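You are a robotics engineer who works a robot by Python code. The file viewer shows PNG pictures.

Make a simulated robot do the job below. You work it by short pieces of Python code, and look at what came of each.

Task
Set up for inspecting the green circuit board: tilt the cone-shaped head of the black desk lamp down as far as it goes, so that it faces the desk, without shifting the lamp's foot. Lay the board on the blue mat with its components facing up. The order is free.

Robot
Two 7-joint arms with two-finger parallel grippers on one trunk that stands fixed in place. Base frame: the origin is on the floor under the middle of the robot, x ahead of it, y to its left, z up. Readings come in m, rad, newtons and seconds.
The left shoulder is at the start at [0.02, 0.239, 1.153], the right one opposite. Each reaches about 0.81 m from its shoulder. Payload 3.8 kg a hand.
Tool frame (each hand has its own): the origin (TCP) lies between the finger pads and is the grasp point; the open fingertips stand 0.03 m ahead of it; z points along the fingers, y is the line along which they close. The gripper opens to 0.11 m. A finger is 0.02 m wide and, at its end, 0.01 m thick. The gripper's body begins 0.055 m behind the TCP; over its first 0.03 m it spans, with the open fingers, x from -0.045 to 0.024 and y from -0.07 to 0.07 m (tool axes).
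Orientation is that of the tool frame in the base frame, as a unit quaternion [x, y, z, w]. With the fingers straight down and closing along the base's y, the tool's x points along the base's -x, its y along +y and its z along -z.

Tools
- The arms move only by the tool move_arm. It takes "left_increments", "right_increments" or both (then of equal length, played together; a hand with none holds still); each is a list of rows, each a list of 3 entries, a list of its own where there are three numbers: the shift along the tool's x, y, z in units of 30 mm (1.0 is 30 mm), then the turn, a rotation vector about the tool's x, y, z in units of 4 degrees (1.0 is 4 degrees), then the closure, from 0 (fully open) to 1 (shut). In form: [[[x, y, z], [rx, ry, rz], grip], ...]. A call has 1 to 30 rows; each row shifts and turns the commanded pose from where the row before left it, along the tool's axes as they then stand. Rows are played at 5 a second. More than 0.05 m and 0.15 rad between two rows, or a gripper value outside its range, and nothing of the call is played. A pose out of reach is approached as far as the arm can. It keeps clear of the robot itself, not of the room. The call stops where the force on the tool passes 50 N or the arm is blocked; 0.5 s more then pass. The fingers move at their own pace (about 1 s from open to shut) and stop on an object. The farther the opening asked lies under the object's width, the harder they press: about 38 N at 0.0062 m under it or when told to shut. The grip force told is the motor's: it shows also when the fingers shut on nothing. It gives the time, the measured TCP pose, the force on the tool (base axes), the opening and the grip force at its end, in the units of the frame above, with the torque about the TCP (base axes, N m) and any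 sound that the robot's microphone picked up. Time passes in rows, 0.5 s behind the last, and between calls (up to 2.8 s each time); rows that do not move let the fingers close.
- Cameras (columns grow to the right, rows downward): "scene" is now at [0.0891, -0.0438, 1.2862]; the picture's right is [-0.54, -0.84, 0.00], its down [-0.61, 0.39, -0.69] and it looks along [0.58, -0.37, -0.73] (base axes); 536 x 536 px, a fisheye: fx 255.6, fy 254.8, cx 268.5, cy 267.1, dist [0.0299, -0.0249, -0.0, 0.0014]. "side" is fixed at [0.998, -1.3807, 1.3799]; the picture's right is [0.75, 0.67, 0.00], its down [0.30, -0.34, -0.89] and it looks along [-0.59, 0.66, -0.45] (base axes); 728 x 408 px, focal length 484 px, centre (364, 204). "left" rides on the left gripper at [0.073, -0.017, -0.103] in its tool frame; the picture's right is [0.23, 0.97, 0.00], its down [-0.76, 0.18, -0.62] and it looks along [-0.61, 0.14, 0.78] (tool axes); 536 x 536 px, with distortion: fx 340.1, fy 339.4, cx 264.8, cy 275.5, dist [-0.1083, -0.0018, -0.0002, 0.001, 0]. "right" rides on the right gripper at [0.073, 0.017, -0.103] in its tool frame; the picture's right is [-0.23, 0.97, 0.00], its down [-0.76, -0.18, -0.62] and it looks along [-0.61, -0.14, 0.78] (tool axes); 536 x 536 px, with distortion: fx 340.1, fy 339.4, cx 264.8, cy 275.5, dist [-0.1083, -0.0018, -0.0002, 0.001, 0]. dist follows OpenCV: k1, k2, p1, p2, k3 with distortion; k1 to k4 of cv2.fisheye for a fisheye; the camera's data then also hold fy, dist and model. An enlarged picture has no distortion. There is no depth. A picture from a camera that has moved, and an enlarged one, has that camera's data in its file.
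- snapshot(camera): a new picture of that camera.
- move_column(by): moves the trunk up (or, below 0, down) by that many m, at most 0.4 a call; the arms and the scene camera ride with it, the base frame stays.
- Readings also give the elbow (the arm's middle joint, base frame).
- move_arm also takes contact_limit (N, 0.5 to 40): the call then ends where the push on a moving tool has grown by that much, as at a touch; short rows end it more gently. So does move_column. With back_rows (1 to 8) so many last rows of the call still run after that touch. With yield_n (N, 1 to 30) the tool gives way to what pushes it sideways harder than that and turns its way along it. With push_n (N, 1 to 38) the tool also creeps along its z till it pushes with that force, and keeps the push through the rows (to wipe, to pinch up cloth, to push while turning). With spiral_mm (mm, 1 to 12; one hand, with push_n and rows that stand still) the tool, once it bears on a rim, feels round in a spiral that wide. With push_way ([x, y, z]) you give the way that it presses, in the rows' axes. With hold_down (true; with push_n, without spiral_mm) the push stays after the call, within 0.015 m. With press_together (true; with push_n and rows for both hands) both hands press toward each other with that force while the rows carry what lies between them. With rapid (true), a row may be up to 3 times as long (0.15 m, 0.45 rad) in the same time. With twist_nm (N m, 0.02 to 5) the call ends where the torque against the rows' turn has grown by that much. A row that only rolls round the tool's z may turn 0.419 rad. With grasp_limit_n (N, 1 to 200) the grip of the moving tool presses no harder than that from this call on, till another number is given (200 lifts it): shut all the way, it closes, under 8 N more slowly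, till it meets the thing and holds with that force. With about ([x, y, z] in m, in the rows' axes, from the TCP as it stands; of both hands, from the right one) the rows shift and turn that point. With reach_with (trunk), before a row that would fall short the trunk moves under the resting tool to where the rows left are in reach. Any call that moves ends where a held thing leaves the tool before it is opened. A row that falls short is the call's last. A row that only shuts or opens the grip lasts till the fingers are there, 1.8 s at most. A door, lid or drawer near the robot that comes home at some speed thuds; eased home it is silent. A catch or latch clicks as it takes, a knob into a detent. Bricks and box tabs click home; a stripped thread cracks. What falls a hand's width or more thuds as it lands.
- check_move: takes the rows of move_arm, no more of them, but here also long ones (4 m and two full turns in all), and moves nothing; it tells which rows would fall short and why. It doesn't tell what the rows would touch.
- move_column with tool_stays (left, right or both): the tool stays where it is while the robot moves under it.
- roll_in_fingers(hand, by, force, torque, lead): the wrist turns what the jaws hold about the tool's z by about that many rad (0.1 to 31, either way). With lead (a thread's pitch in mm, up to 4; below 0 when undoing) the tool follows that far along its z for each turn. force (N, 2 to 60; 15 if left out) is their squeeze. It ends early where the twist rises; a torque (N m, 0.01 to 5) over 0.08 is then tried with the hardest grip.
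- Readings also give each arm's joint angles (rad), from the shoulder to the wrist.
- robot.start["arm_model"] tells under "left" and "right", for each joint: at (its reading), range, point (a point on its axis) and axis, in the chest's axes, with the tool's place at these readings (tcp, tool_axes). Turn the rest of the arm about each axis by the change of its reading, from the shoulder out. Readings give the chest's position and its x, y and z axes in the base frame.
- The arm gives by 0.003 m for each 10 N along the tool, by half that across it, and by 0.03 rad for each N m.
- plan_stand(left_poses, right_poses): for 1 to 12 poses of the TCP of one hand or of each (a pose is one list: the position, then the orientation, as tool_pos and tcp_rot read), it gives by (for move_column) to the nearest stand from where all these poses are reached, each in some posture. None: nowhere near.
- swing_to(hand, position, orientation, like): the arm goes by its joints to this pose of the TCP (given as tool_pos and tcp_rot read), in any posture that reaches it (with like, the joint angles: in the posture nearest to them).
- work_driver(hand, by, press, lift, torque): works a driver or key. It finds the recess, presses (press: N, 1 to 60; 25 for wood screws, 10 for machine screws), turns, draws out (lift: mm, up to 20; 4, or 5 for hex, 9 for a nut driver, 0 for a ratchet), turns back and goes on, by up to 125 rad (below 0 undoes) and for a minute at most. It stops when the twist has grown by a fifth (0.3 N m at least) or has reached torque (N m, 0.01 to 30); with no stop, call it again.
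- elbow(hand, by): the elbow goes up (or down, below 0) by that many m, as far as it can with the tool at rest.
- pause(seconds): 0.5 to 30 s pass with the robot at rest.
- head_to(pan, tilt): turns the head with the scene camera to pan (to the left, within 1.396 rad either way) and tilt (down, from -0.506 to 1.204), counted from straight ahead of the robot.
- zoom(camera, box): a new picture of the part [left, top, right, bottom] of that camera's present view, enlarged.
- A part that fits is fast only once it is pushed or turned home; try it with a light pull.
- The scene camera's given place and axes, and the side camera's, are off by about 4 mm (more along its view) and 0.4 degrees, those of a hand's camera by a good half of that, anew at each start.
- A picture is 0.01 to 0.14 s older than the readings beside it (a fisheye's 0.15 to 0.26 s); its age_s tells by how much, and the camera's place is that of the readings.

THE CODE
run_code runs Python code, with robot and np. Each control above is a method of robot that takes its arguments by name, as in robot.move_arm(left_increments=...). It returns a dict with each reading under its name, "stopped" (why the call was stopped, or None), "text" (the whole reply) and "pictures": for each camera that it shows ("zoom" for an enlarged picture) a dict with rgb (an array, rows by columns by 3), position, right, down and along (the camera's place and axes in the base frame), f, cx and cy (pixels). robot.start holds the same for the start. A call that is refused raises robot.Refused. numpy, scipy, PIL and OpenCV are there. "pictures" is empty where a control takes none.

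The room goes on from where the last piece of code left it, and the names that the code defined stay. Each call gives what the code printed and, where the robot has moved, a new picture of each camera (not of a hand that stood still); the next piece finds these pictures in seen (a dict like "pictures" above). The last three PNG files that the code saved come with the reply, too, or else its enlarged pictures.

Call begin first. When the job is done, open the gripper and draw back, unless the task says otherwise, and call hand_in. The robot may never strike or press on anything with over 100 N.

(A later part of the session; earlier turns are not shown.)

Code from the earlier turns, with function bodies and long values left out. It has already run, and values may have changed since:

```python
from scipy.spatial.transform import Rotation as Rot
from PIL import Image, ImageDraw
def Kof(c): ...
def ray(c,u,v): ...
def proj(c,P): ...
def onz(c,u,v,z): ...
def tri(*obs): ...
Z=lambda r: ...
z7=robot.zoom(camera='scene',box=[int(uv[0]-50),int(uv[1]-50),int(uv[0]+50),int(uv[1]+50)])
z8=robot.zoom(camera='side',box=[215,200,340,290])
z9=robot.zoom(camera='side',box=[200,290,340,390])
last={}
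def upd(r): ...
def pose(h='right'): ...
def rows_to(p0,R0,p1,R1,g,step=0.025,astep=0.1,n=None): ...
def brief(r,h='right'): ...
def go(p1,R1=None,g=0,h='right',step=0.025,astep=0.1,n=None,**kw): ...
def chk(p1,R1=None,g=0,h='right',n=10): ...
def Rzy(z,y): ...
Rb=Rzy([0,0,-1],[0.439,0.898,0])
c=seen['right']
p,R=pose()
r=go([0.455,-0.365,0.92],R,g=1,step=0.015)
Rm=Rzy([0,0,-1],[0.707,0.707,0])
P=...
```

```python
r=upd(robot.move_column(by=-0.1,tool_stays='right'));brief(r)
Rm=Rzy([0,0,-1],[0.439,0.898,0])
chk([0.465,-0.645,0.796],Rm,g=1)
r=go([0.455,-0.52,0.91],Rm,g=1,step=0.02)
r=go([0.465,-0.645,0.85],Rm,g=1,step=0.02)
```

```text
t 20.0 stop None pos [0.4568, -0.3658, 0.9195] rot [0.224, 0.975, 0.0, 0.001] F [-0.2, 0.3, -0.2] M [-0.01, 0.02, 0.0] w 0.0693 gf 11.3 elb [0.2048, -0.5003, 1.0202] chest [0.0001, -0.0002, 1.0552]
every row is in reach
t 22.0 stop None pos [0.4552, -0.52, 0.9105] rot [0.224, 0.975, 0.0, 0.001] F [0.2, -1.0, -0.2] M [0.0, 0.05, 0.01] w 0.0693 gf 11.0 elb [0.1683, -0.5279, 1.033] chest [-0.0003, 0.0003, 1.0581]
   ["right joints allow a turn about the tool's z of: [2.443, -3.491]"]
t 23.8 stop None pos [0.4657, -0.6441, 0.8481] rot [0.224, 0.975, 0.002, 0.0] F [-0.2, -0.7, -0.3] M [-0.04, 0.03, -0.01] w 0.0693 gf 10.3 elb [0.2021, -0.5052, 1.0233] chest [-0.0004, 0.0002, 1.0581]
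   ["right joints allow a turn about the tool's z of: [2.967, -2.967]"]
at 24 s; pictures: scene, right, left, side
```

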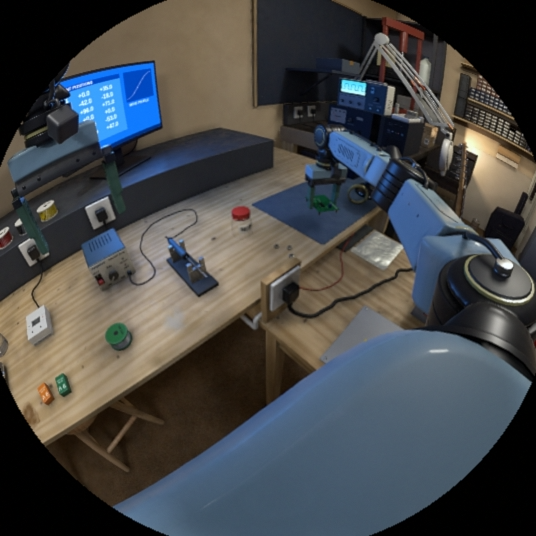

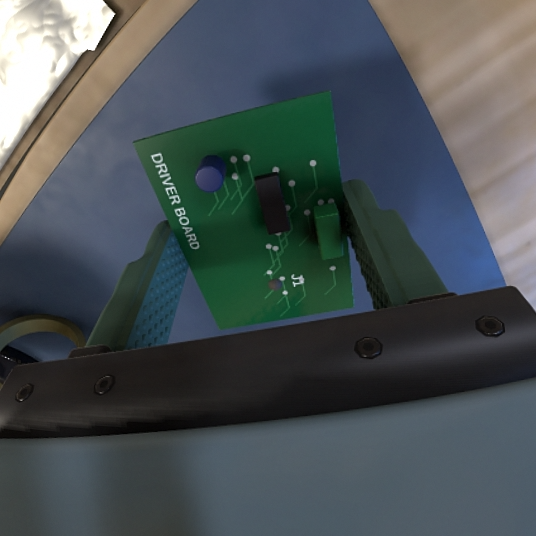

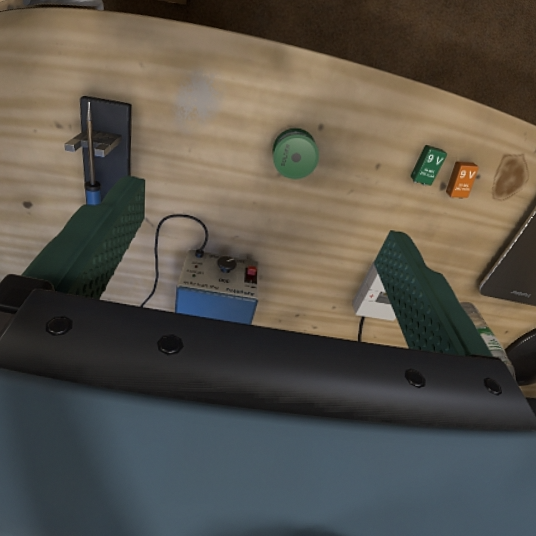

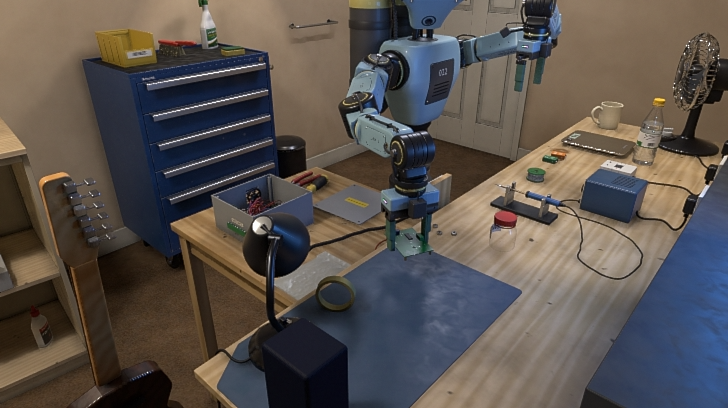

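```python
c=seen['right']
for uv in [(195,5),(0,245),(372,2),(505,285)]: print(onz(c,*uv,0.763))
r=go([0.470,-0.648,0.808],Rm,g=1,step=0.008,contact_limit=4)
if not r['stopped']:
    p,R=pose()
    r=go(p+np.array([0,0,-0.02]),R,g=1,step=0.0015,contact_limit=2.5)
zb=Z(robot.zoom(camera='side',box=[360,220,460,300]))
```

```text
[ 0.3805 -0.6169  0.763 ]
[ 0.3836 -0.8213  0.763 ]
[ 0.4299 -0.5522  0.763 ]
[ 0.6488 -0.5531  0.763 ]
t 25.8 stop None pos [0.4696, -0.6482, 0.8106] rot [0.227, 0.974, -0.002, -0.001] F [0.1, -0.1, 0.2] M [-0.01, -0.01, 0.0] w 0.0693 gf 11.3 elb [0.2141, -0.4979, 1.01] chest [-0.0002, 0.0002, 1.0581]
   ["right joints allow a turn about the tool's z of: [2.967, -2.967]"]
t 28.7 stop stopped in row 12 (right hand): the force on the tool changed by as much as was asked; the commanded pose now lies on the row's line, as far along as the tool got pos [0.468, -0.6494, 0.7959] rot [0.227, 0.974, -0.002, 0.0] F [-0.5, -0.2, 0.9] M [0.01, -0.03, 0.04] w 0.0693 gf 11.1 elb [0.2147, -0.4905, 1.0059] chest [-0.0003, 0.0002, 1.0581]
   ["right joints allow a turn about the tool's z of: [2.967, -2.967]", "stopped in row 12 (right hand): the force on the tool changed by as much as was asked; the commanded pose now lies on the row's line, as far along as the tool got"]
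at 29 s; pictures: scene, right, side, 048_zoom.png
```

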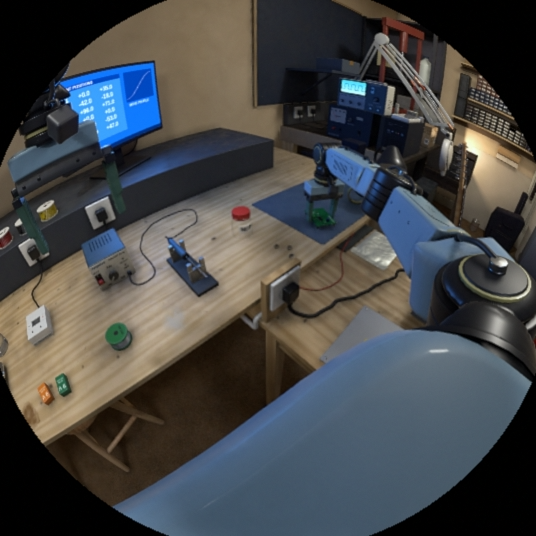

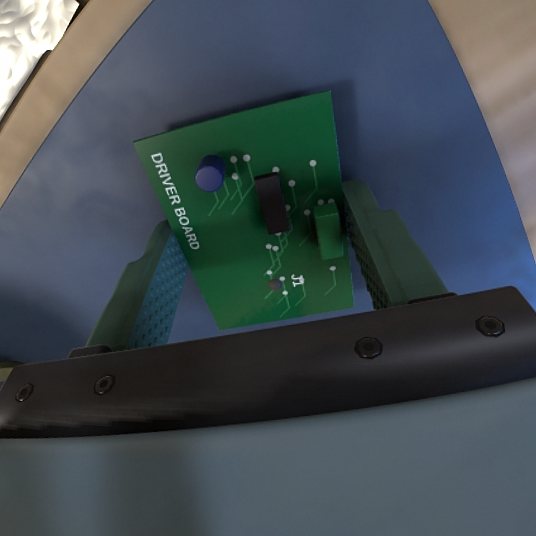

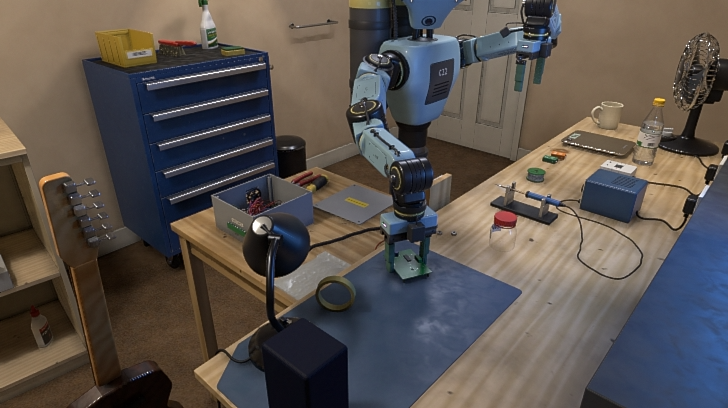

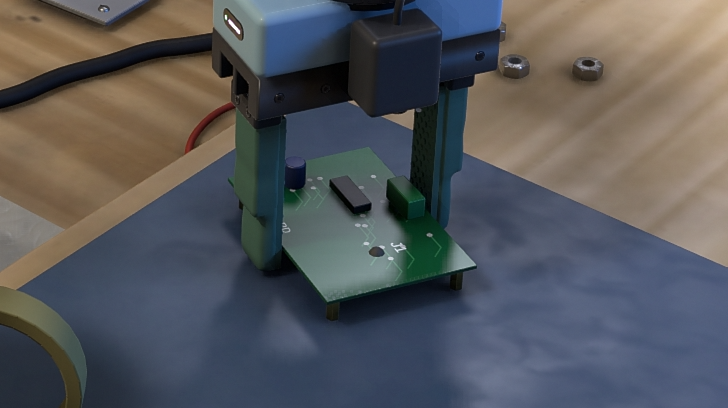

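```python
r=upd(robot.move_arm(right_increments=[[[0,0,0],[0,0,0],0.1]]*3));brief(r)
p,R=pose()
r=go(p+np.array([0,0,0.04]),R,g=0.1,step=0.01)
r=go([0.42,-0.62,0.95],R,g=0.0,step=0.025)
zb=Z(robot.zoom(camera='side',box=[360,220,460,300]))
```

```text
t 29.9 stop None pos [0.468, -0.6494, 0.7959] rot [0.227, 0.974, -0.002, 0.0] F [-0.4, 0.6, 0.1] M [0.03, 0.04, 0.02] w 0.0992 gf 0.1 elb [0.2147, -0.4905, 1.0059] chest [-0.0003, 0.0002, 1.0581]
   ["right joints allow a turn about the tool's z of: [2.967, -2.967]"]
t 31.4 stop None pos [0.4702, -0.6506, 0.8343] rot [0.227, 0.974, -0.002, 0.0] F [-0.8, 0.7, 0.6] M [0.02, -0.02, 0.0] w 0.0992 gf 0.1 elb [0.2125, -0.495, 1.0211] chest [-0.0004, 0.0002, 1.0581]
   ["right joints allow a turn about the tool's z of: [2.967, -2.967]"]
t 33.0 stop None pos [0.421, -0.6178, 0.9533] rot [0.227, 0.974, -0.001, 0.001] F [0.1, -0.3, -0.3] M [0.0, -0.04, 0.02] w 0.11 gf 0.1 elb [0.1505, -0.5348, 1.0482] chest [-0.0002, 0.0002, 1.0581]
   ["right joints allow a turn about the tool's z of: [2.618, -3.142]"]
at 33 s; pictures: scene, right, side, 053_zoom.png
```

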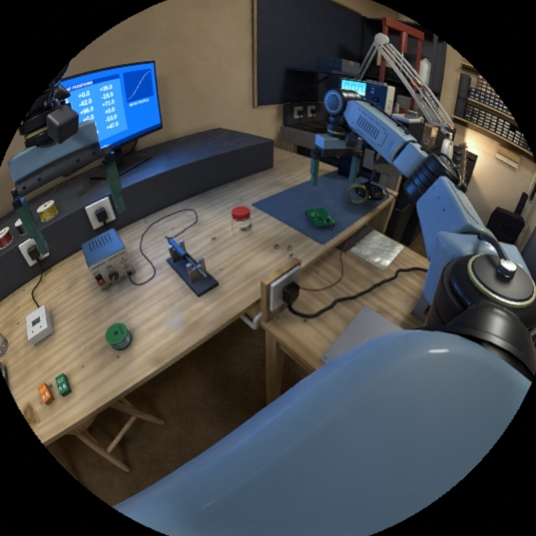

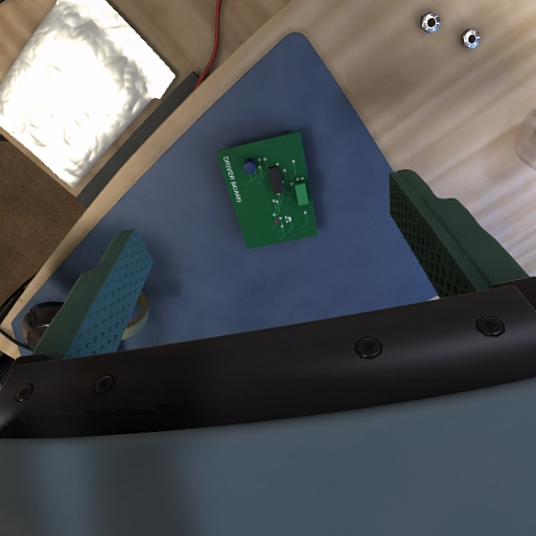

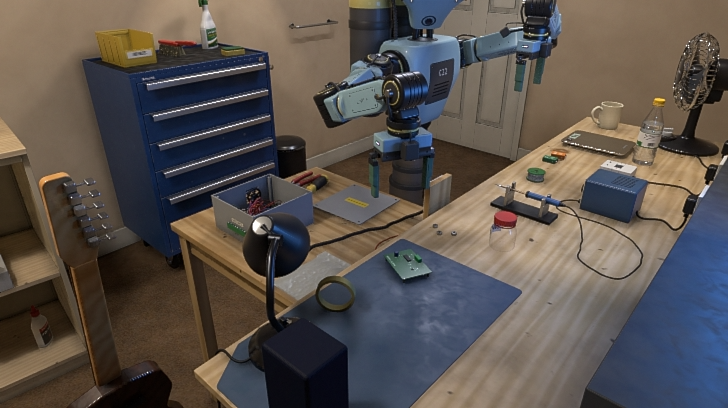

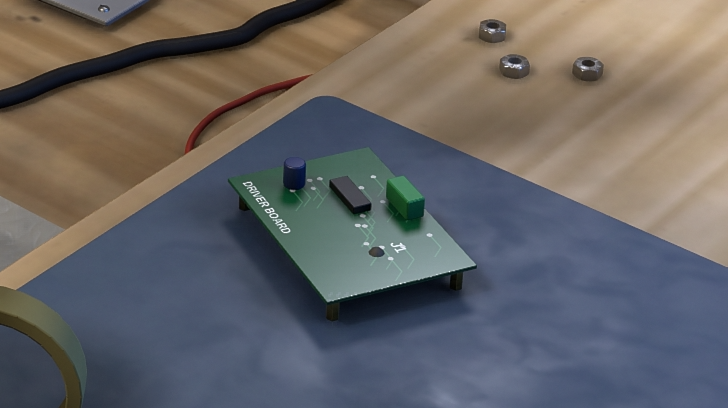

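```python
c7,c8,c9=Z(z7),Z(z8),Z(z9)
print('hinge',tri((c8,355,180),(c7,250,177)))
print('top',tri((c8,294,115),(c7,290,156)))
print('rim',tri((c8,365,215),(c7,297,272)))
print('base',onz(c7,231,385,0.775))
def Rh(az,pitch,roll=0):
    # tool z heading az (deg), pitch below horizontal (deg); camera side (tool +x) below/behind when roll=0
    a,t=np.radians(az),np.radians(pitch)
    h=np.array([np.cos(a),np.sin(a),0]); z=h*np.cos(t)-np.array([0,0,1])*np.sin(t)
    y=np.array([-np.sin(a),np.cos(a),0])
    return Rzy(z,y)*Rot.from_rotvec([0,0,np.radians(roll)])
Rv=Rh(-80,25)
chk([0.40,-0.70,0.98],Rv)
```

```text
hinge (array([ 0.438 , -0.969 ,  0.9667]), array([0.0022, 0.0022]))
top (array([ 0.4088, -0.9735,  0.9855]), array([0.0005, 0.0005]))
rim (array([ 0.3843, -0.9288,  0.9119]), array([0.0001, 0.0001]))
base [ 0.4591 -0.9755  0.775 ]
every row is in reach
at 33 s; pictures: scene, side
```

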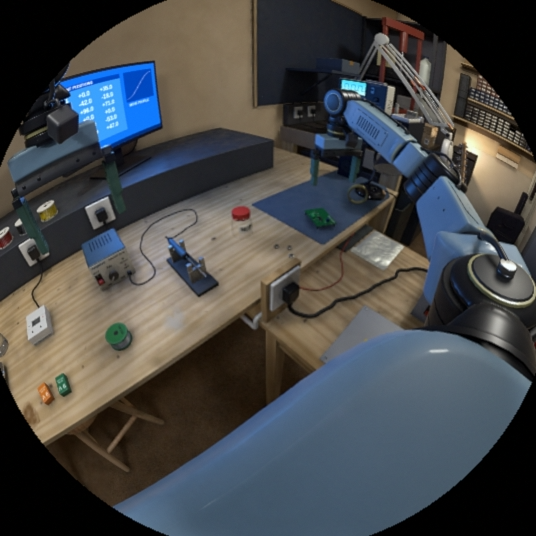

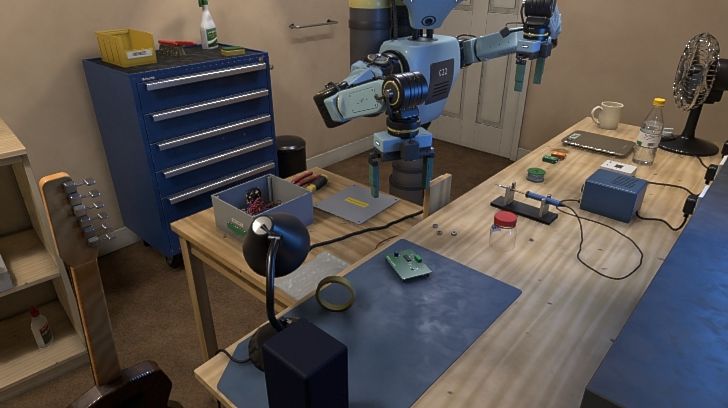

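```python
Rv=Rh(-80,45)
chk([0.45,-0.73,0.95],Rv)
r=go([0.45,-0.73,0.95],Rv,g=0)
r=upd(robot.pause(seconds=0.6));brief(r)
c=robot.snapshot(camera='right')['pictures']['right']
def zoomat(cam,P,half,c=None):
    if c is None: c=robot.snapshot(camera=cam)['pictures'][cam]
    u,v=proj(c,P)[0]
    H,W=c['rgb'].shape[:2]
    hx=half*W/H
    u=min(max(u,hx),W-hx);v=min(max(v,half),H-half)
    return Z(robot.zoom(camera=cam,box=[int(u-hx),int(v-half),int(u+hx),int(v+half)]))
v1=zoomat('right',[0.41,-0.95,0.94],80,c)
v1b=zoomat('right',[0.45,-0.97,0.80],80,c)
```

```text
every row is in reach
t 36.0 stop None pos [0.4493, -0.7306, 0.9492] rot [0.593, 0.709, -0.248, 0.29] F [0.1, -0.1, 0.1] M [0.03, -0.03, 0.0] w 0.11 gf 0.1 elb [0.1387, -0.5409, 1.0365] chest [0.0003, 0.0003, 1.0606]
   ["right joints allow a turn about the tool's z of: [1.745, -4.363]"]
t 36.6 stop None pos [0.449, -0.7306, 0.9495] rot [0.593, 0.71, -0.247, 0.29] F [0.0, 1.2, 0.6] M [-0.01, -0.01, 0.04] w 0.11 gf 0.1 elb [0.1369, -0.5395, 1.0345] chest [0.0002, 0.0003, 1.0606]
at 37 s; pictures: scene, right, side, 061_zoom.png, 062_zoom.png
```

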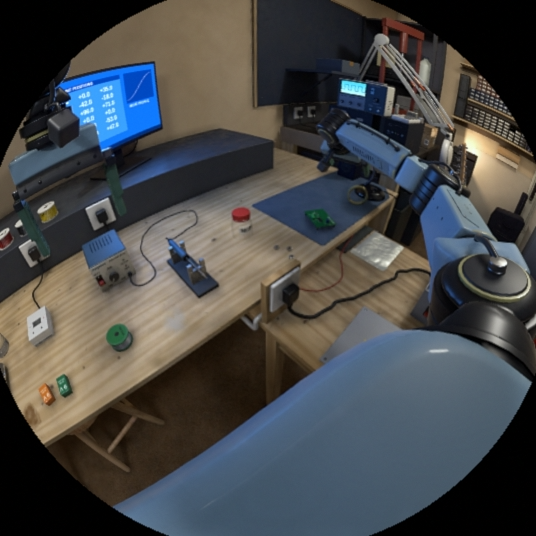

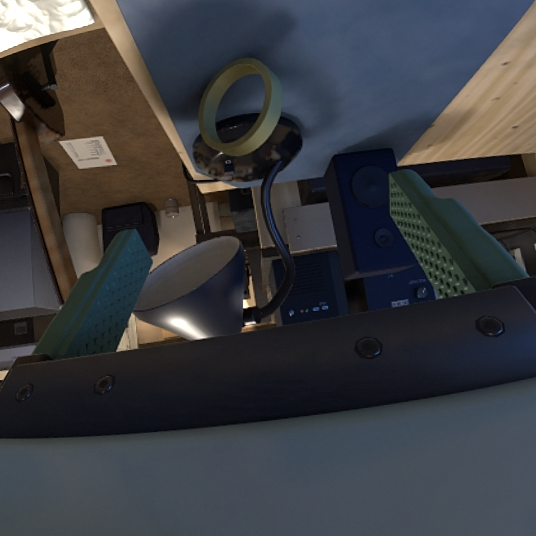

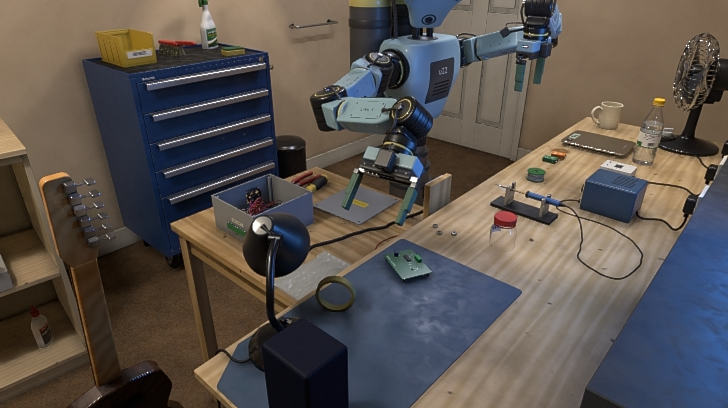

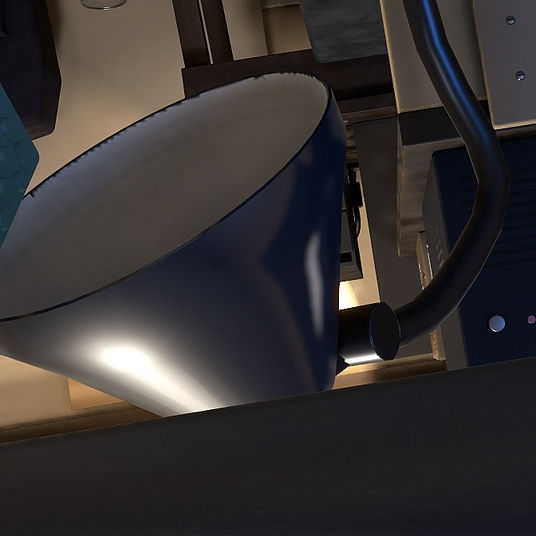

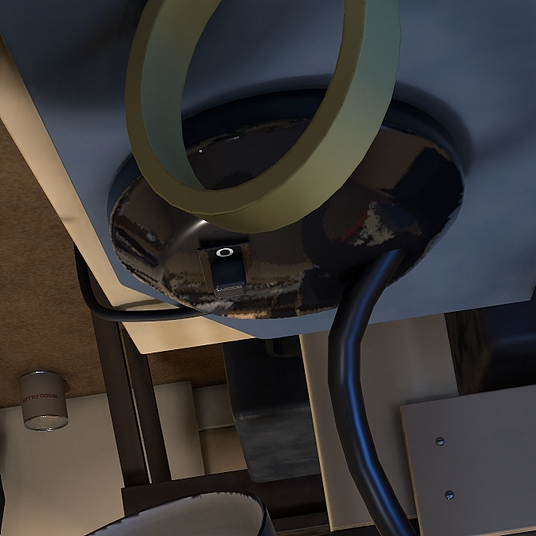

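```python
Rv=Rh(-80,22)
chk([0.50,-0.76,1.02],Rv)
r=go([0.50,-0.76,1.02],Rv,g=0)
r=upd(robot.pause(seconds=0.6));brief(r)
c=robot.snapshot(camera='right')['pictures']['right']
f2=c
v2=zoomat('right',[0.41,-0.95,0.94],80,c)
v2h=zoomat('right',[0.43,-0.97,0.97],40,c)
```

```text
every row is in reach
t 38.1 stop None pos [0.5006, -0.7592, 1.0196] rot [0.533, 0.635, -0.359, 0.429] F [0.2, -0.6, 0.0] M [0.01, -0.01, 0.01] w 0.11 gf 0.1 elb [0.1827, -0.5171, 1.0354] chest [-0.0001, -0.0006, 1.0524]
   ["right joints allow a turn about the tool's z of: [1.92, -4.538]"]
t 38.7 stop None pos [0.5005, -0.7594, 1.0198] rot [0.533, 0.635, -0.359, 0.429] F [-0.4, -1.2, -0.1] M [0.01, 0.0, -0.01] w 0.11 gf 0.1 elb [0.1832, -0.5194, 1.0341] chest [-0.0, -0.0005, 1.0524]
at 39 s; pictures: scene, right, side, 068_zoom.png, 069_zoom.png
```

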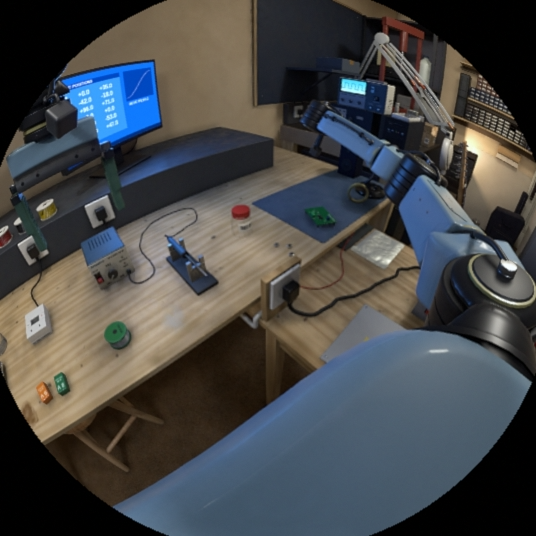

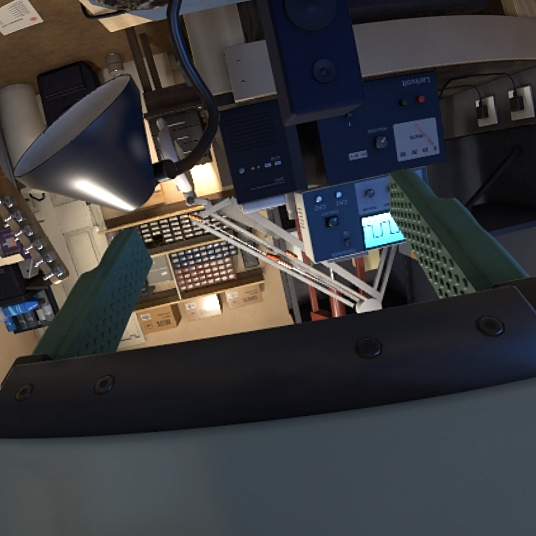

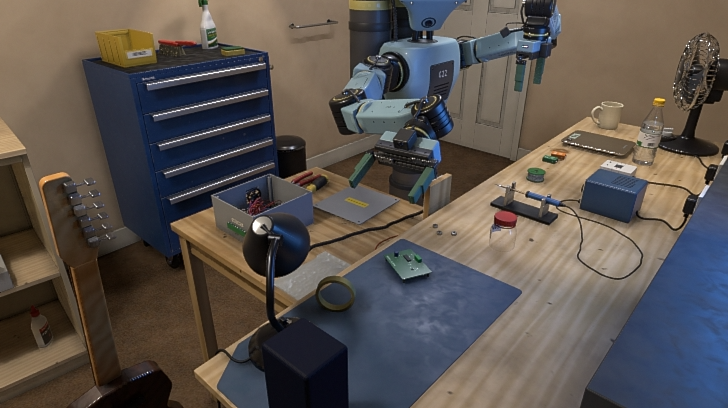

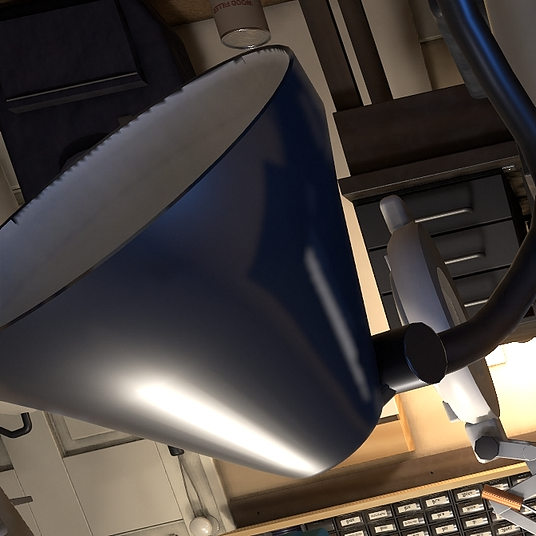

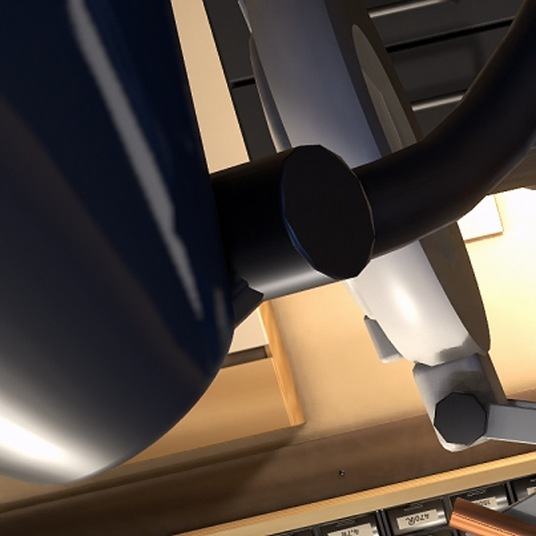

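```python
r=go([0.40,-0.74,1.10],Rh(-65,10),g=0)
p,R=pose()
Rt=Rh(-62,5,-179)
rows=[[[0,0,0],[0,0,-180/4/12],0]]*12
print(robot.check_move(right_increments=rows)['text'])
print(last['right_joint angles'])
```

```text
t 40.3 stop None pos [0.3984, -0.7381, 1.0991] rot [0.409, 0.646, -0.347, 0.543] F [0.3, 1.2, -0.3] M [0.01, 0.02, -0.02] w 0.11 gf 0.0 elb [0.027, -0.5617, 1.0689] chest [0.0003, -0.0005, 1.0524]
   ["right joints allow a turn about the tool's z of: [1.745, -4.363]"]
every row is in reach
[1.253, 1.641, -1.03, 1.71, 0.309, -1.271, 1.276]
at 40 s; pictures: scene, right, side
```

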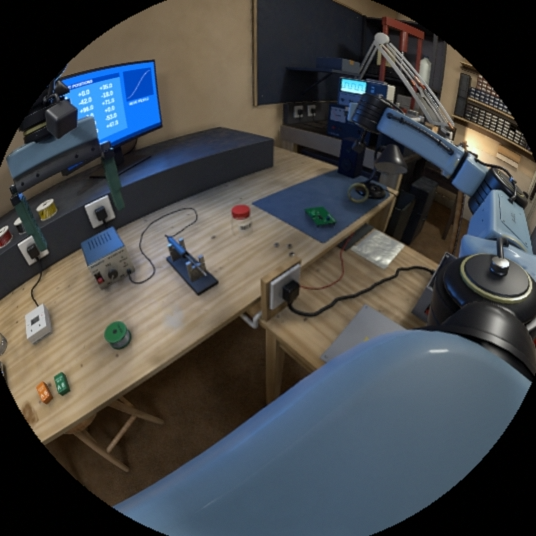

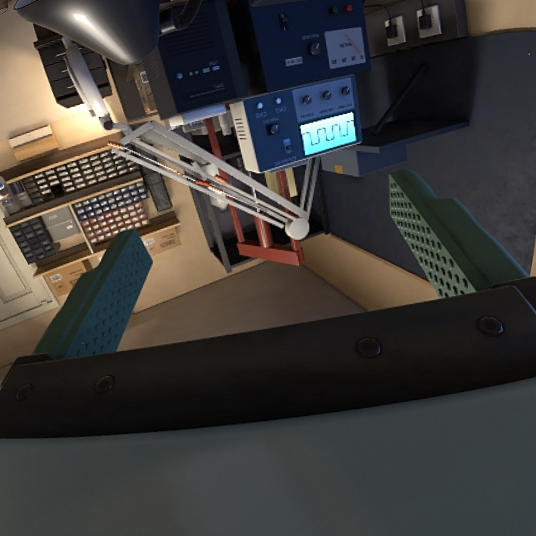

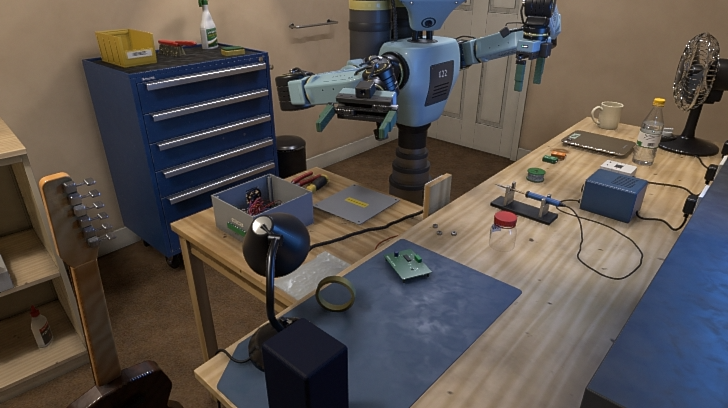

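```python
r=upd(robot.move_arm(right_increments=rows));brief(r)
Rt=Rh(-62,15,180)
chk([0.39,-0.88,1.09],Rt)
r=go([0.39,-0.88,1.09],Rt,g=0)
r=upd(robot.pause(seconds=0.6));brief(r)
c=robot.snapshot(camera='right')['pictures']['right']
f3=c
v3=zoomat('right',[0.40,-0.95,0.94],110,c)
v3h=zoomat('right',[0.43,-0.97,0.97],45,c)
```

```text
t 43.0 stop None pos [0.4007, -0.7393, 1.0981] rot [0.643, -0.411, 0.544, 0.348] F [-0.5, 0.2, -0.2] M [-0.01, -0.03, 0.0] w 0.11 gf 0.1 elb [0.029, -0.5641, 1.0691] chest [0.0001, -0.0005, 1.0524]
   ["right joints allow a turn about the tool's z of: [4.887, -2.269]"]
every row is in reach
t 44.6 stop None pos [0.3871, -0.8803, 1.0891] rot [0.681, -0.41, 0.52, 0.311] F [0.0, 0.5, 1.4] M [0.0, -0.01, 0.0] w 0.11 gf 0.1 elb [0.0634, -0.5597, 1.0538] chest [-0.0001, -0.0005, 1.0524]
   ["right joints allow a turn about the tool's z of: [6.283, -0.698]"]
t 45.2 stop None pos [0.3873, -0.88, 1.089] rot [0.68, -0.41, 0.521, 0.313] F [0.3, -0.3, 0.9] M [0.01, 0.0, -0.02] w 0.11 gf 0.2 elb [0.0634, -0.5597, 1.0538] chest [-0.0, -0.0005, 1.0524]
at 45 s; pictures: scene, right, side, 079_zoom.png, 080_zoom.png
```

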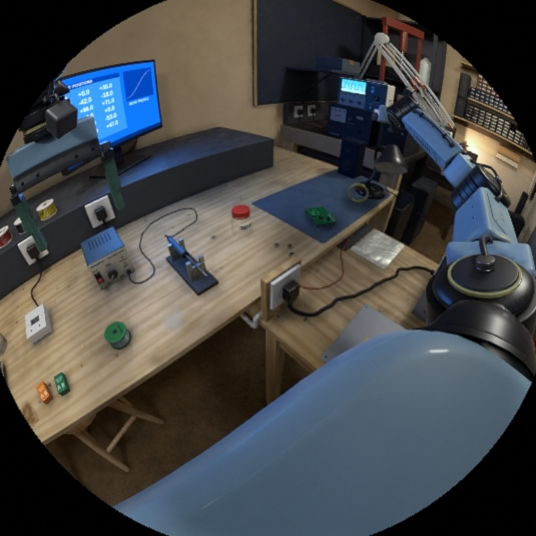

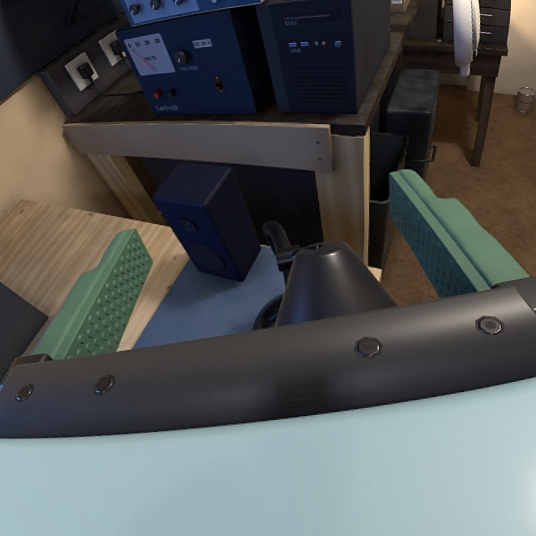

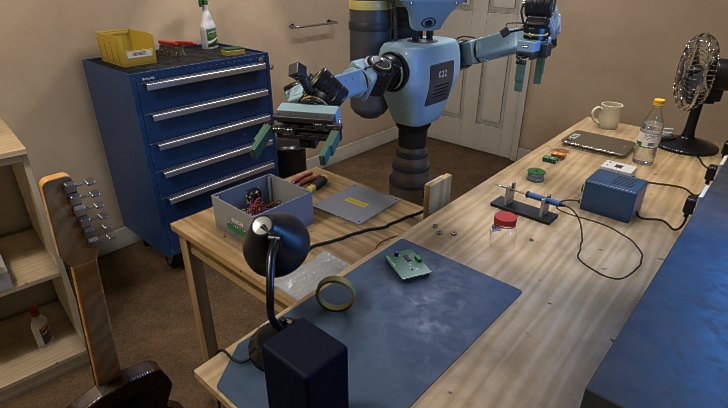

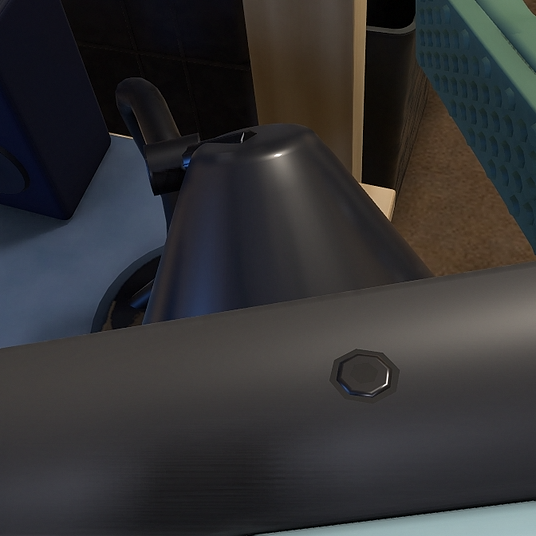

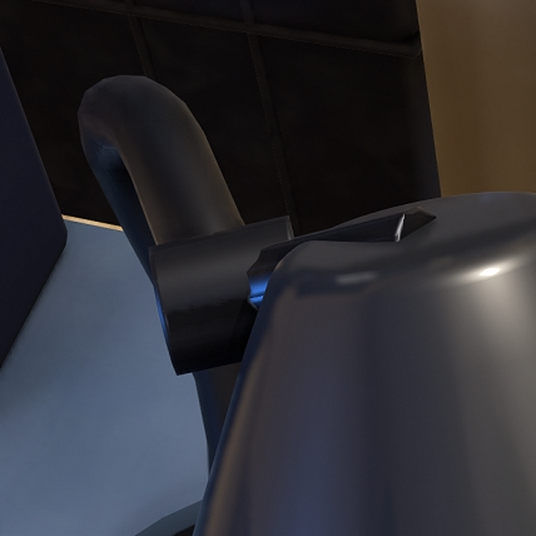

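```python
Rt=Rh(-62,42,180)
chk([0.35,-0.83,1.05],Rt)
r=go([0.35,-0.83,1.05],Rt,g=0)
r=upd(robot.pause(seconds=0.6));brief(r)
c=robot.snapshot(camera='right')['pictures']['right']
f4=c
v4=zoomat('right',[0.40,-0.95,0.94],110,c)
v4h=zoomat('right',[0.43,-0.97,0.97],45,c)
h4=zoomat('scene',[0.43,-0.96,0.88],45)
```

```text
every row is in reach
t 46.5 stop None pos [0.3511, -0.8298, 1.0524] rot [0.784, -0.468, 0.35, 0.208] F [-0.2, 0.6, -0.4] M [-0.02, -0.01, 0.01] w 0.11 gf 0.1 elb [0.0497, -0.5594, 1.0653] chest [-0.0001, -0.0005, 1.0524]
   ["right joints allow a turn about the tool's z of: [5.411, -0.349]"]
t 47.1 stop None pos [0.3514, -0.8297, 1.0522] rot [0.784, -0.468, 0.35, 0.208] F [-0.2, -0.4, 0.7] M [0.01, 0.01, 0.01] w 0.11 gf 0.2 elb [0.0497, -0.5594, 1.0653] chest [-0.0, -0.0005, 1.0524]
at 47 s; pictures: scene, right, side, 086_zoom.png, 087_zoom.png, 089_zoom.png
```

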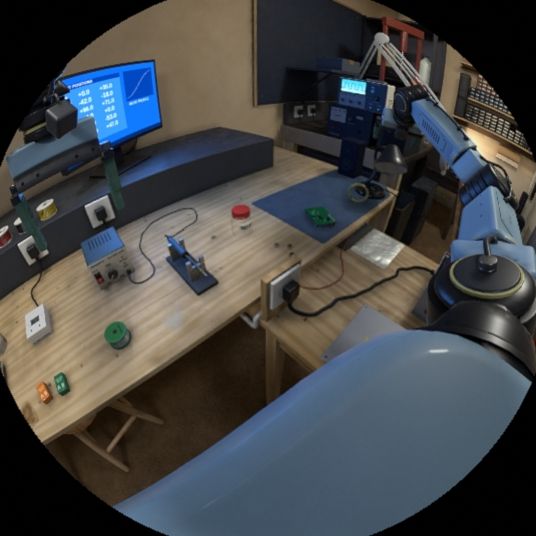

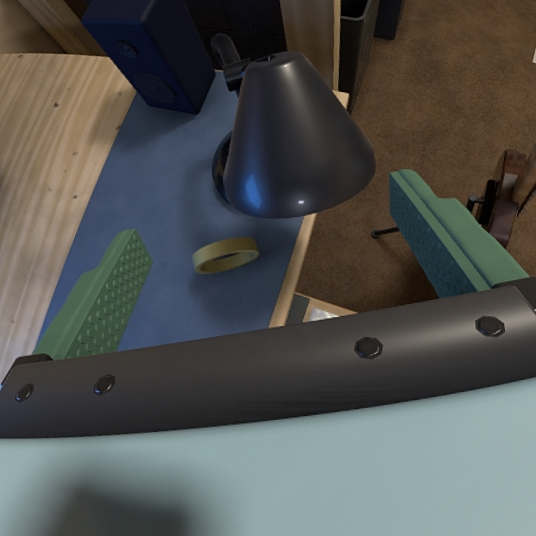

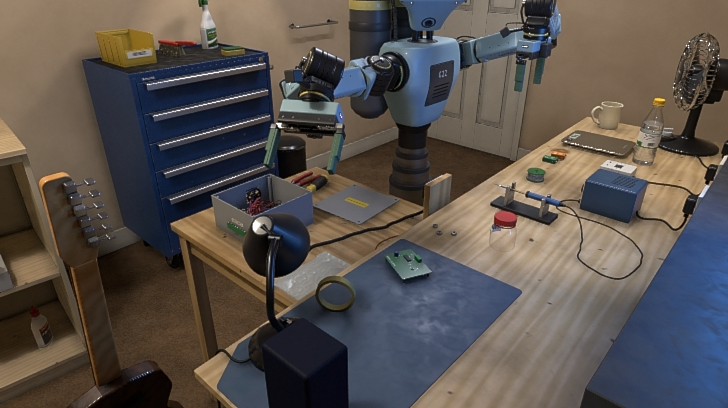

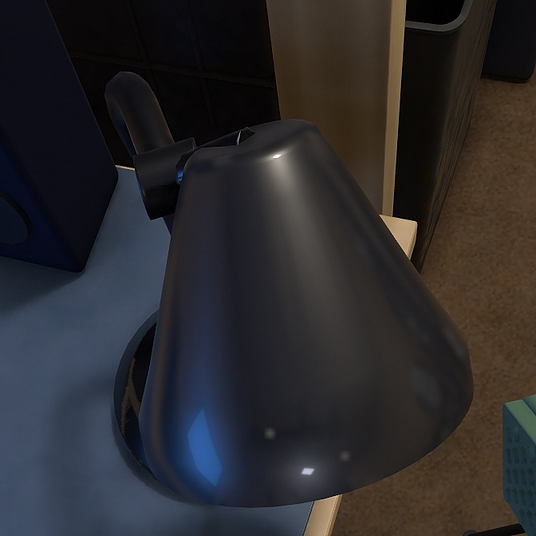

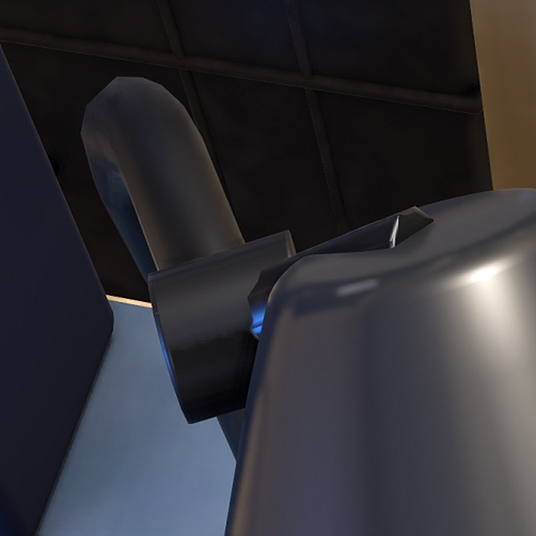

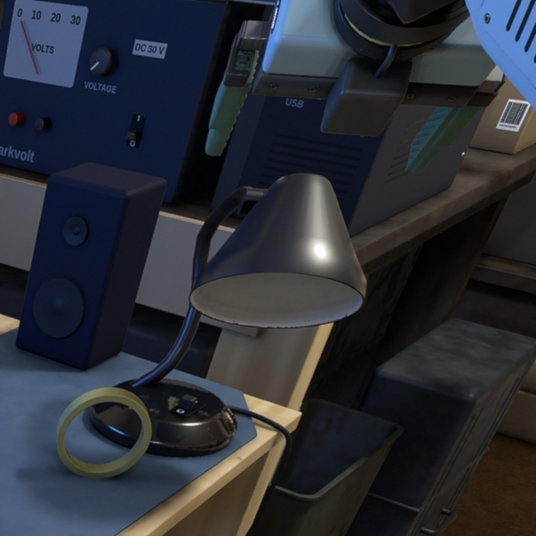

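```python
from scipy.optimize import least_squares
def circ(c0,d,r,n=720):
    d=d/np.linalg.norm(d);a=np.cross(d,[1,0,0.]);a/=np.linalg.norm(a);b=np.cross(d,a)
    t=np.linspace(0,2*np.pi,n,endpoint=False)
    return c0+r*(np.outer(np.cos(t),a)+np.outer(np.sin(t),b))
def dvec(az,tilt): return np.array([np.sin(tilt)*np.cos(az),np.sin(tilt)*np.sin(az),-np.cos(tilt)])
def curve_res(c,P,pts):
    uv=proj(c,P);out=[]
    sc=np.linalg.norm(P.mean(0)-c['position'])/c['f']*1000
    for q in pts:
        q=np.array(q,float);a=uv;b=np.roll(uv,-1,0);ab=b-a
        t=np.clip(((q-a)*ab).sum(1)/((ab*ab).sum(1)+1e-12),0,1)
        out.append(np.min(np.linalg.norm(a+t[:,None]*ab-q,axis=1))*sc)
    return out
rimobs=[(v2,[(0,327),(100,262),(200,178),(270,103),(291,62),(280,46),(220,63),(120,125),(30,200)],1),
(v1,[(0,320),(100,290),(200,237),(290,163),(328,110),(320,80),(280,73),(200,95),(100,143),(35,188)],1),
(h4,[(191,297),(230,276),(280,272),(330,279),(363,298),(340,318),(280,327),(220,319)],0.3),
(v4,[(140,435),(165,485),(240,505),(320,500),(400,468),(460,425),(474,385)],1),
(c8,[(205,210),(240,305),(350,352),(450,318),(505,240),(513,190),(480,105),(400,60)],0.3)]
def res(x):
    P=circ(x[:3],dvec(x[3],x[4]),x[5],180)
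    return np.concatenate([w*np.array(curve_res(c,P,pts)) for c,pts,w in rimobs])
s=least_squares(res,[0.384,-0.929,0.912,2.1,0.6,0.065],x_scale=[.01,.01,.01,.1,.1,.01])
print(s.x,np.degrees(s.x[3:5]),np.abs(s.fun).max())
rim0=s.x
cap=tri((v2h,329,211),(v1,384,331),(v4h,169,349),(v3h,163,310));print('cap',cap)
print(tri((v2h,329,211),(c8,381,182),(v4h,169,349)))
print('cap2',tri((c8,328,178),(v4h,307,305),(v3h,300,279)))
print('stem bend',tri((v1,497,180),(v4,122,98)),tri((v1,497,180),(h4,201,250)))
print('stem foot',tri((v1b,385,258),(h4,135,382)))
capobs=[(v2h,[(283,190),(290,150),(322,145),(356,175),(375,225),(362,275),(335,278),(300,247)],1),(v4h,[(148,274),(190,424),(158,345)],1),(v3h,[(150,247),(177,374)],1),(v1,[(369,325),(382,303),(400,335),(387,360)],1)]
def res2(x):
    P=circ(x[:3],dvec(x[3],np.pi/2),x[4],180)
    return np.concatenate([w*np.array(curve_res(c,P,pts)) for c,pts,w in capobs])
s2=least_squares(res2,[*cap[0],0.55,0.01],x_scale=[.01,.01,.01,.1,.01]);print(s2.x,np.degrees(s2.x[3]),np.abs(s2.fun).max())
```

```text
[ 0.3793 -0.9237  0.9113  2.1008  0.6455  0.0606] [120.3672  36.9847] 5.405844439813758
cap (array([ 0.4423, -0.9613,  0.965 ]), array([0.0021, 0.0016, 0.0016, 0.002 ]))
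(array([ 0.4419, -0.9614,  0.9647]), array([0.0016, 0.0012, 0.0021]))
cap2 (array([ 0.4264, -0.9727,  0.9654]), array([0.0015, 0.0011, 0.0007]))
stem bend (array([ 0.4948, -1.0346,  0.9138]), array([0.0025, 0.0025])) (array([ 0.4861, -0.9986,  0.9126]), array([0.0053, 0.0053]))
stem foot (array([ 0.4888, -0.9551,  0.8035]), array([0.0014, 0.0014]))
[ 0.4418 -0.9599  0.9648  0.4876  0.0101] 27.93818937817458 2.14216198220089
at 47 s; pictures: none, as the robot has not moved
```

```python
print(np.round(s.fun,1))
H=np.array([0.434,-0.966,0.965]);az=np.radians(120.3)
fw=np.array([np.cos(az),np.sin(az),0]);ax=np.array([np.sin(az),-np.cos(az),0]);up=np.array([0,0,1.])
d0=dvec(rim0[3],rim0[4]);rc=rim0[:3]
loc=lambda P:np.array([(P-H)@fw,(P-H)@ax,(P-H)[2]])
print('rim c',loc(rc),'ax',ax)
def draw(c,curves,name=None):
    im=Image.fromarray(c['rgb'].astype(np.uint8)).copy();D=ImageDraw.Draw(im)
    for P,col in curves:
        uv=proj(c,P);D.line([tuple(x) for x in uv],fill=col,width=1)
    if name: im.save(name)
    return im
def model(tilt,L=0.093,rt=0.021):
    Rr=Rot.from_rotvec(ax*(tilt-rim0[4]))
    c0=H+Rr.apply(rc-H);d=Rr.apply(d0)
    A_=circ(c0,d,rim0[5],90);B_=circ(c0-d*L,d,rt,90);M_=circ(c0-d*0.01,d,rim0[5]-0.002,90)
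    return [(np.vstack([A_,A_[:1]]),'red'),(np.vstack([B_,B_[:1]]),'yellow'),(np.array([H-ax*0.03,H+ax*0.03]),'cyan')]
print(Rot.from_rotvec(ax*(-rim0[4])).apply(d0))
ims=[draw(c,model(rim0[4])) for c in (v1,v2,v4,h4,c8,v3)]
W=Image.new('RGB',(536*3,536*2))
for i,im in enumerate(ims):W.paste(im.crop((0,0,536,536)),(536*(i%3),536*(i//3)))
W.save('fit.png')
```

```text
[1.4 1.2 1.  0.7 1.2 0.7 0.7 1.2 0.9 1.5 0.8 0.9 0.2 0.2 2.2 1.5 1.2 0.2
 0.  1.5 0.6 1.2 2.  2.5 0.2 0.5 0.8 5.4 0.3 1.4 0.5 1.6 0.2 1.1 2.1 0.7
 0.1 0.2 0.2 0.2 0.1 1.3]
rim c [ 0.0641 -0.0258 -0.0537] ax [0.8634 0.5045 0.    ]
[-0.0006 -0.0004 -1.    ]
at 47 s; pictures: fit.png
```

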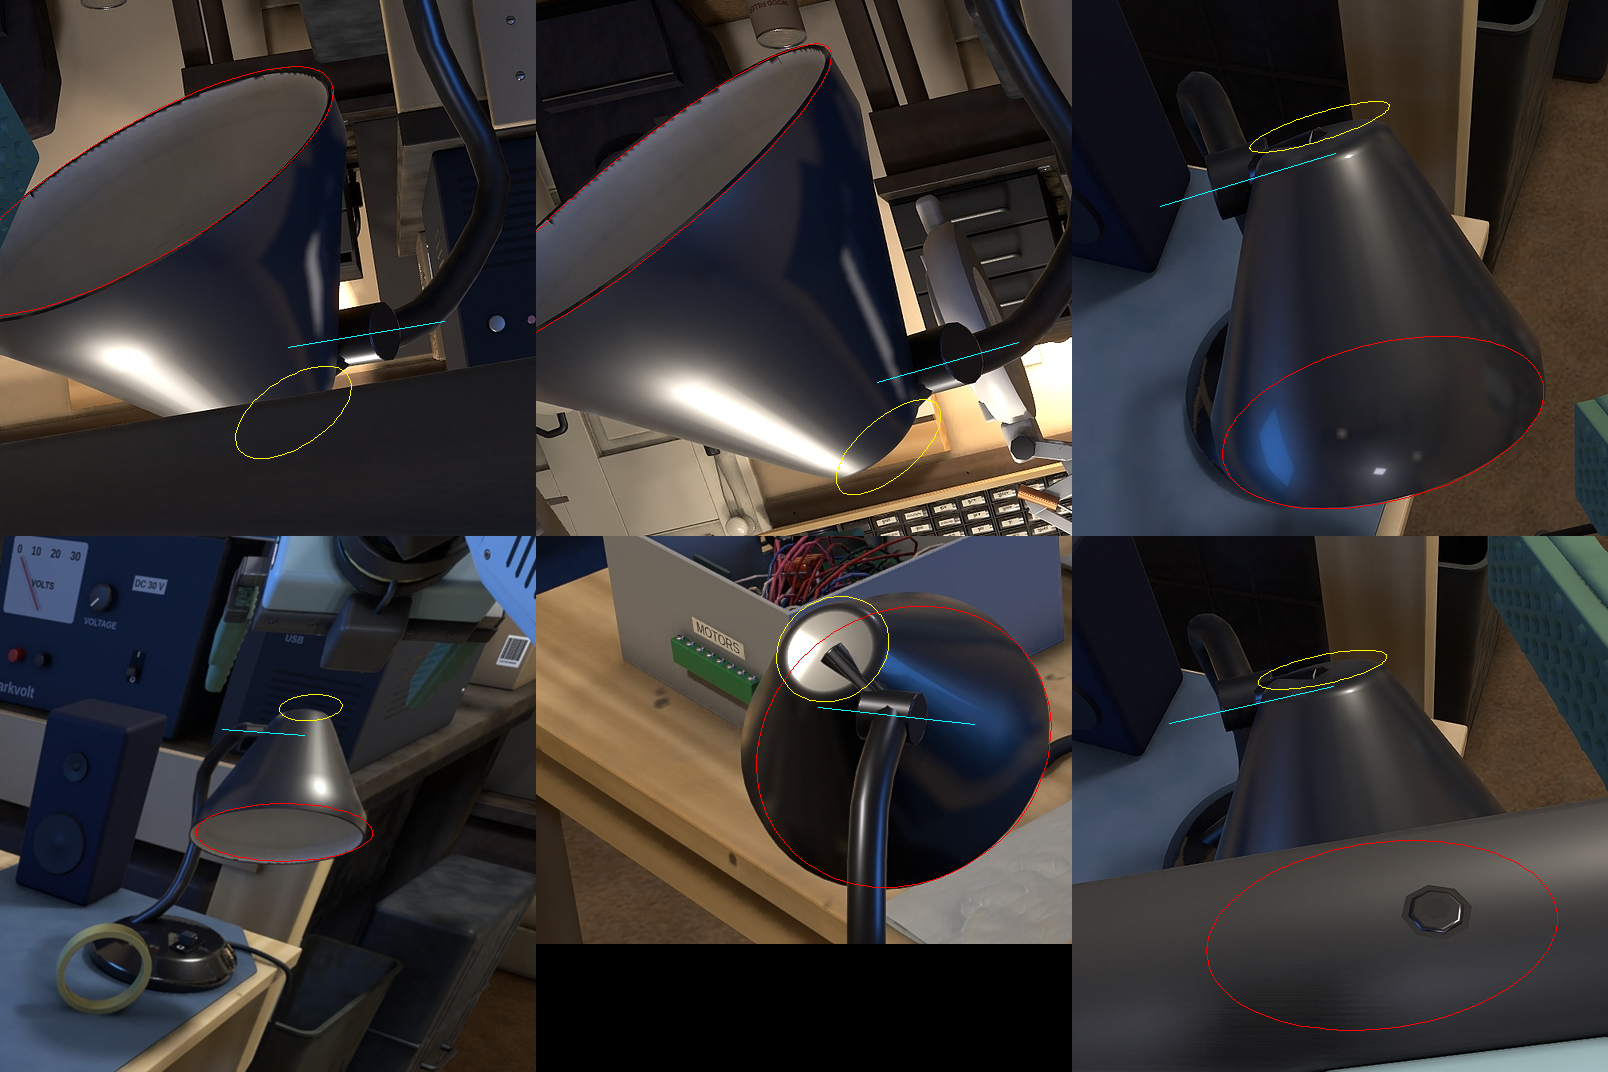

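```python
A0=-0.026
def headpt(th,d,n,a=A0):
    dv=fw*np.sin(th)-up*np.cos(th); nv=fw*np.cos(th)+up*np.sin(th)
    return H+a*ax+d*dv+n*nv
def tcp_for(E,R): return E-R.apply([-0.01,0,0.03])
def edge():
    p,R=pose(); return p+R.apply([-0.01,0,0.03])
Rp=Rh(-59.7,28,180);print(Rp.as_matrix())
th0=rim0[4];dc,nc=0.052,0.073
sl=np.radians(31)
for t in (37,20,0,-15,-30):
    P=tcp_for(headpt(np.radians(t),dc,nc),Rp);print(t,P);chk(P,Rp,g=1)
Epre=headpt(th0,dc-0.025*np.sin(sl),nc+0.025*np.cos(sl))
print(Epre,tcp_for(Epre,Rp))
r=go(tcp_for(Epre,Rp)+[0,0,0.03],Rp,g=1,step=0.015)
r=go(tcp_for(Epre,Rp),Rp,g=1,step=0.006,contact_limit=3)
print(loc(edge()))
ref_side=Z(robot.zoom(camera='side',box=[200,290,340,390]))
sd=Z(robot.zoom(camera='side',box=[195,170,355,290]))
hs=zoomat('scene',[0.42,-0.95,0.89],45)
```

```text
[[ 0.2369 -0.8634  0.4455]
 [-0.4053 -0.5045 -0.7623]
 [ 0.8829 -0.     -0.4695]]
37 [ 0.3554 -0.8829  0.9903]
every row is in reach
20 [ 0.357  -0.8857  0.964 ]
every row is in reach
0 [ 0.3637 -0.8973  0.9359]
every row is in reach
-15 [ 0.3718 -0.911   0.9188]
every row is in reach
-30 [ 0.3818 -0.9282  0.9064]
every row is in reach
[ 0.3616 -0.8937  0.9906] [ 0.3506 -0.8749  1.0135]
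t 48.7 stop None pos [0.3503, -0.8759, 1.0421] rot [0.743, -0.427, 0.446, 0.257] F [0.7, 0.9, -0.5] M [0.01, -0.01, -0.01] w 0.0899 gf 0.0 elb [0.0247, -0.5602, 1.0719] chest [-0.0, -0.0005, 1.0525]
   ["right joints allow a turn about the tool's z of: [5.411, -0.524]"]
t 50.6 stop None pos [0.3527, -0.874, 1.0145] rot [0.743, -0.428, 0.446, 0.258] F [-0.2, 0.4, 0.3] M [-0.01, 0.02, 0.0] w 0.0598 gf 0.0 elb [0.0205, -0.5618, 1.0774] chest [-0.0, -0.0005, 1.0524]
   ["right joints allow a turn about the tool's z of: [5.236, -0.698]"]
[ 0.0987 -0.0239  0.0266]
at 53 s; pictures: scene, right, side, 098_zoom.png, 099_zoom.png, 101_zoom.png
```

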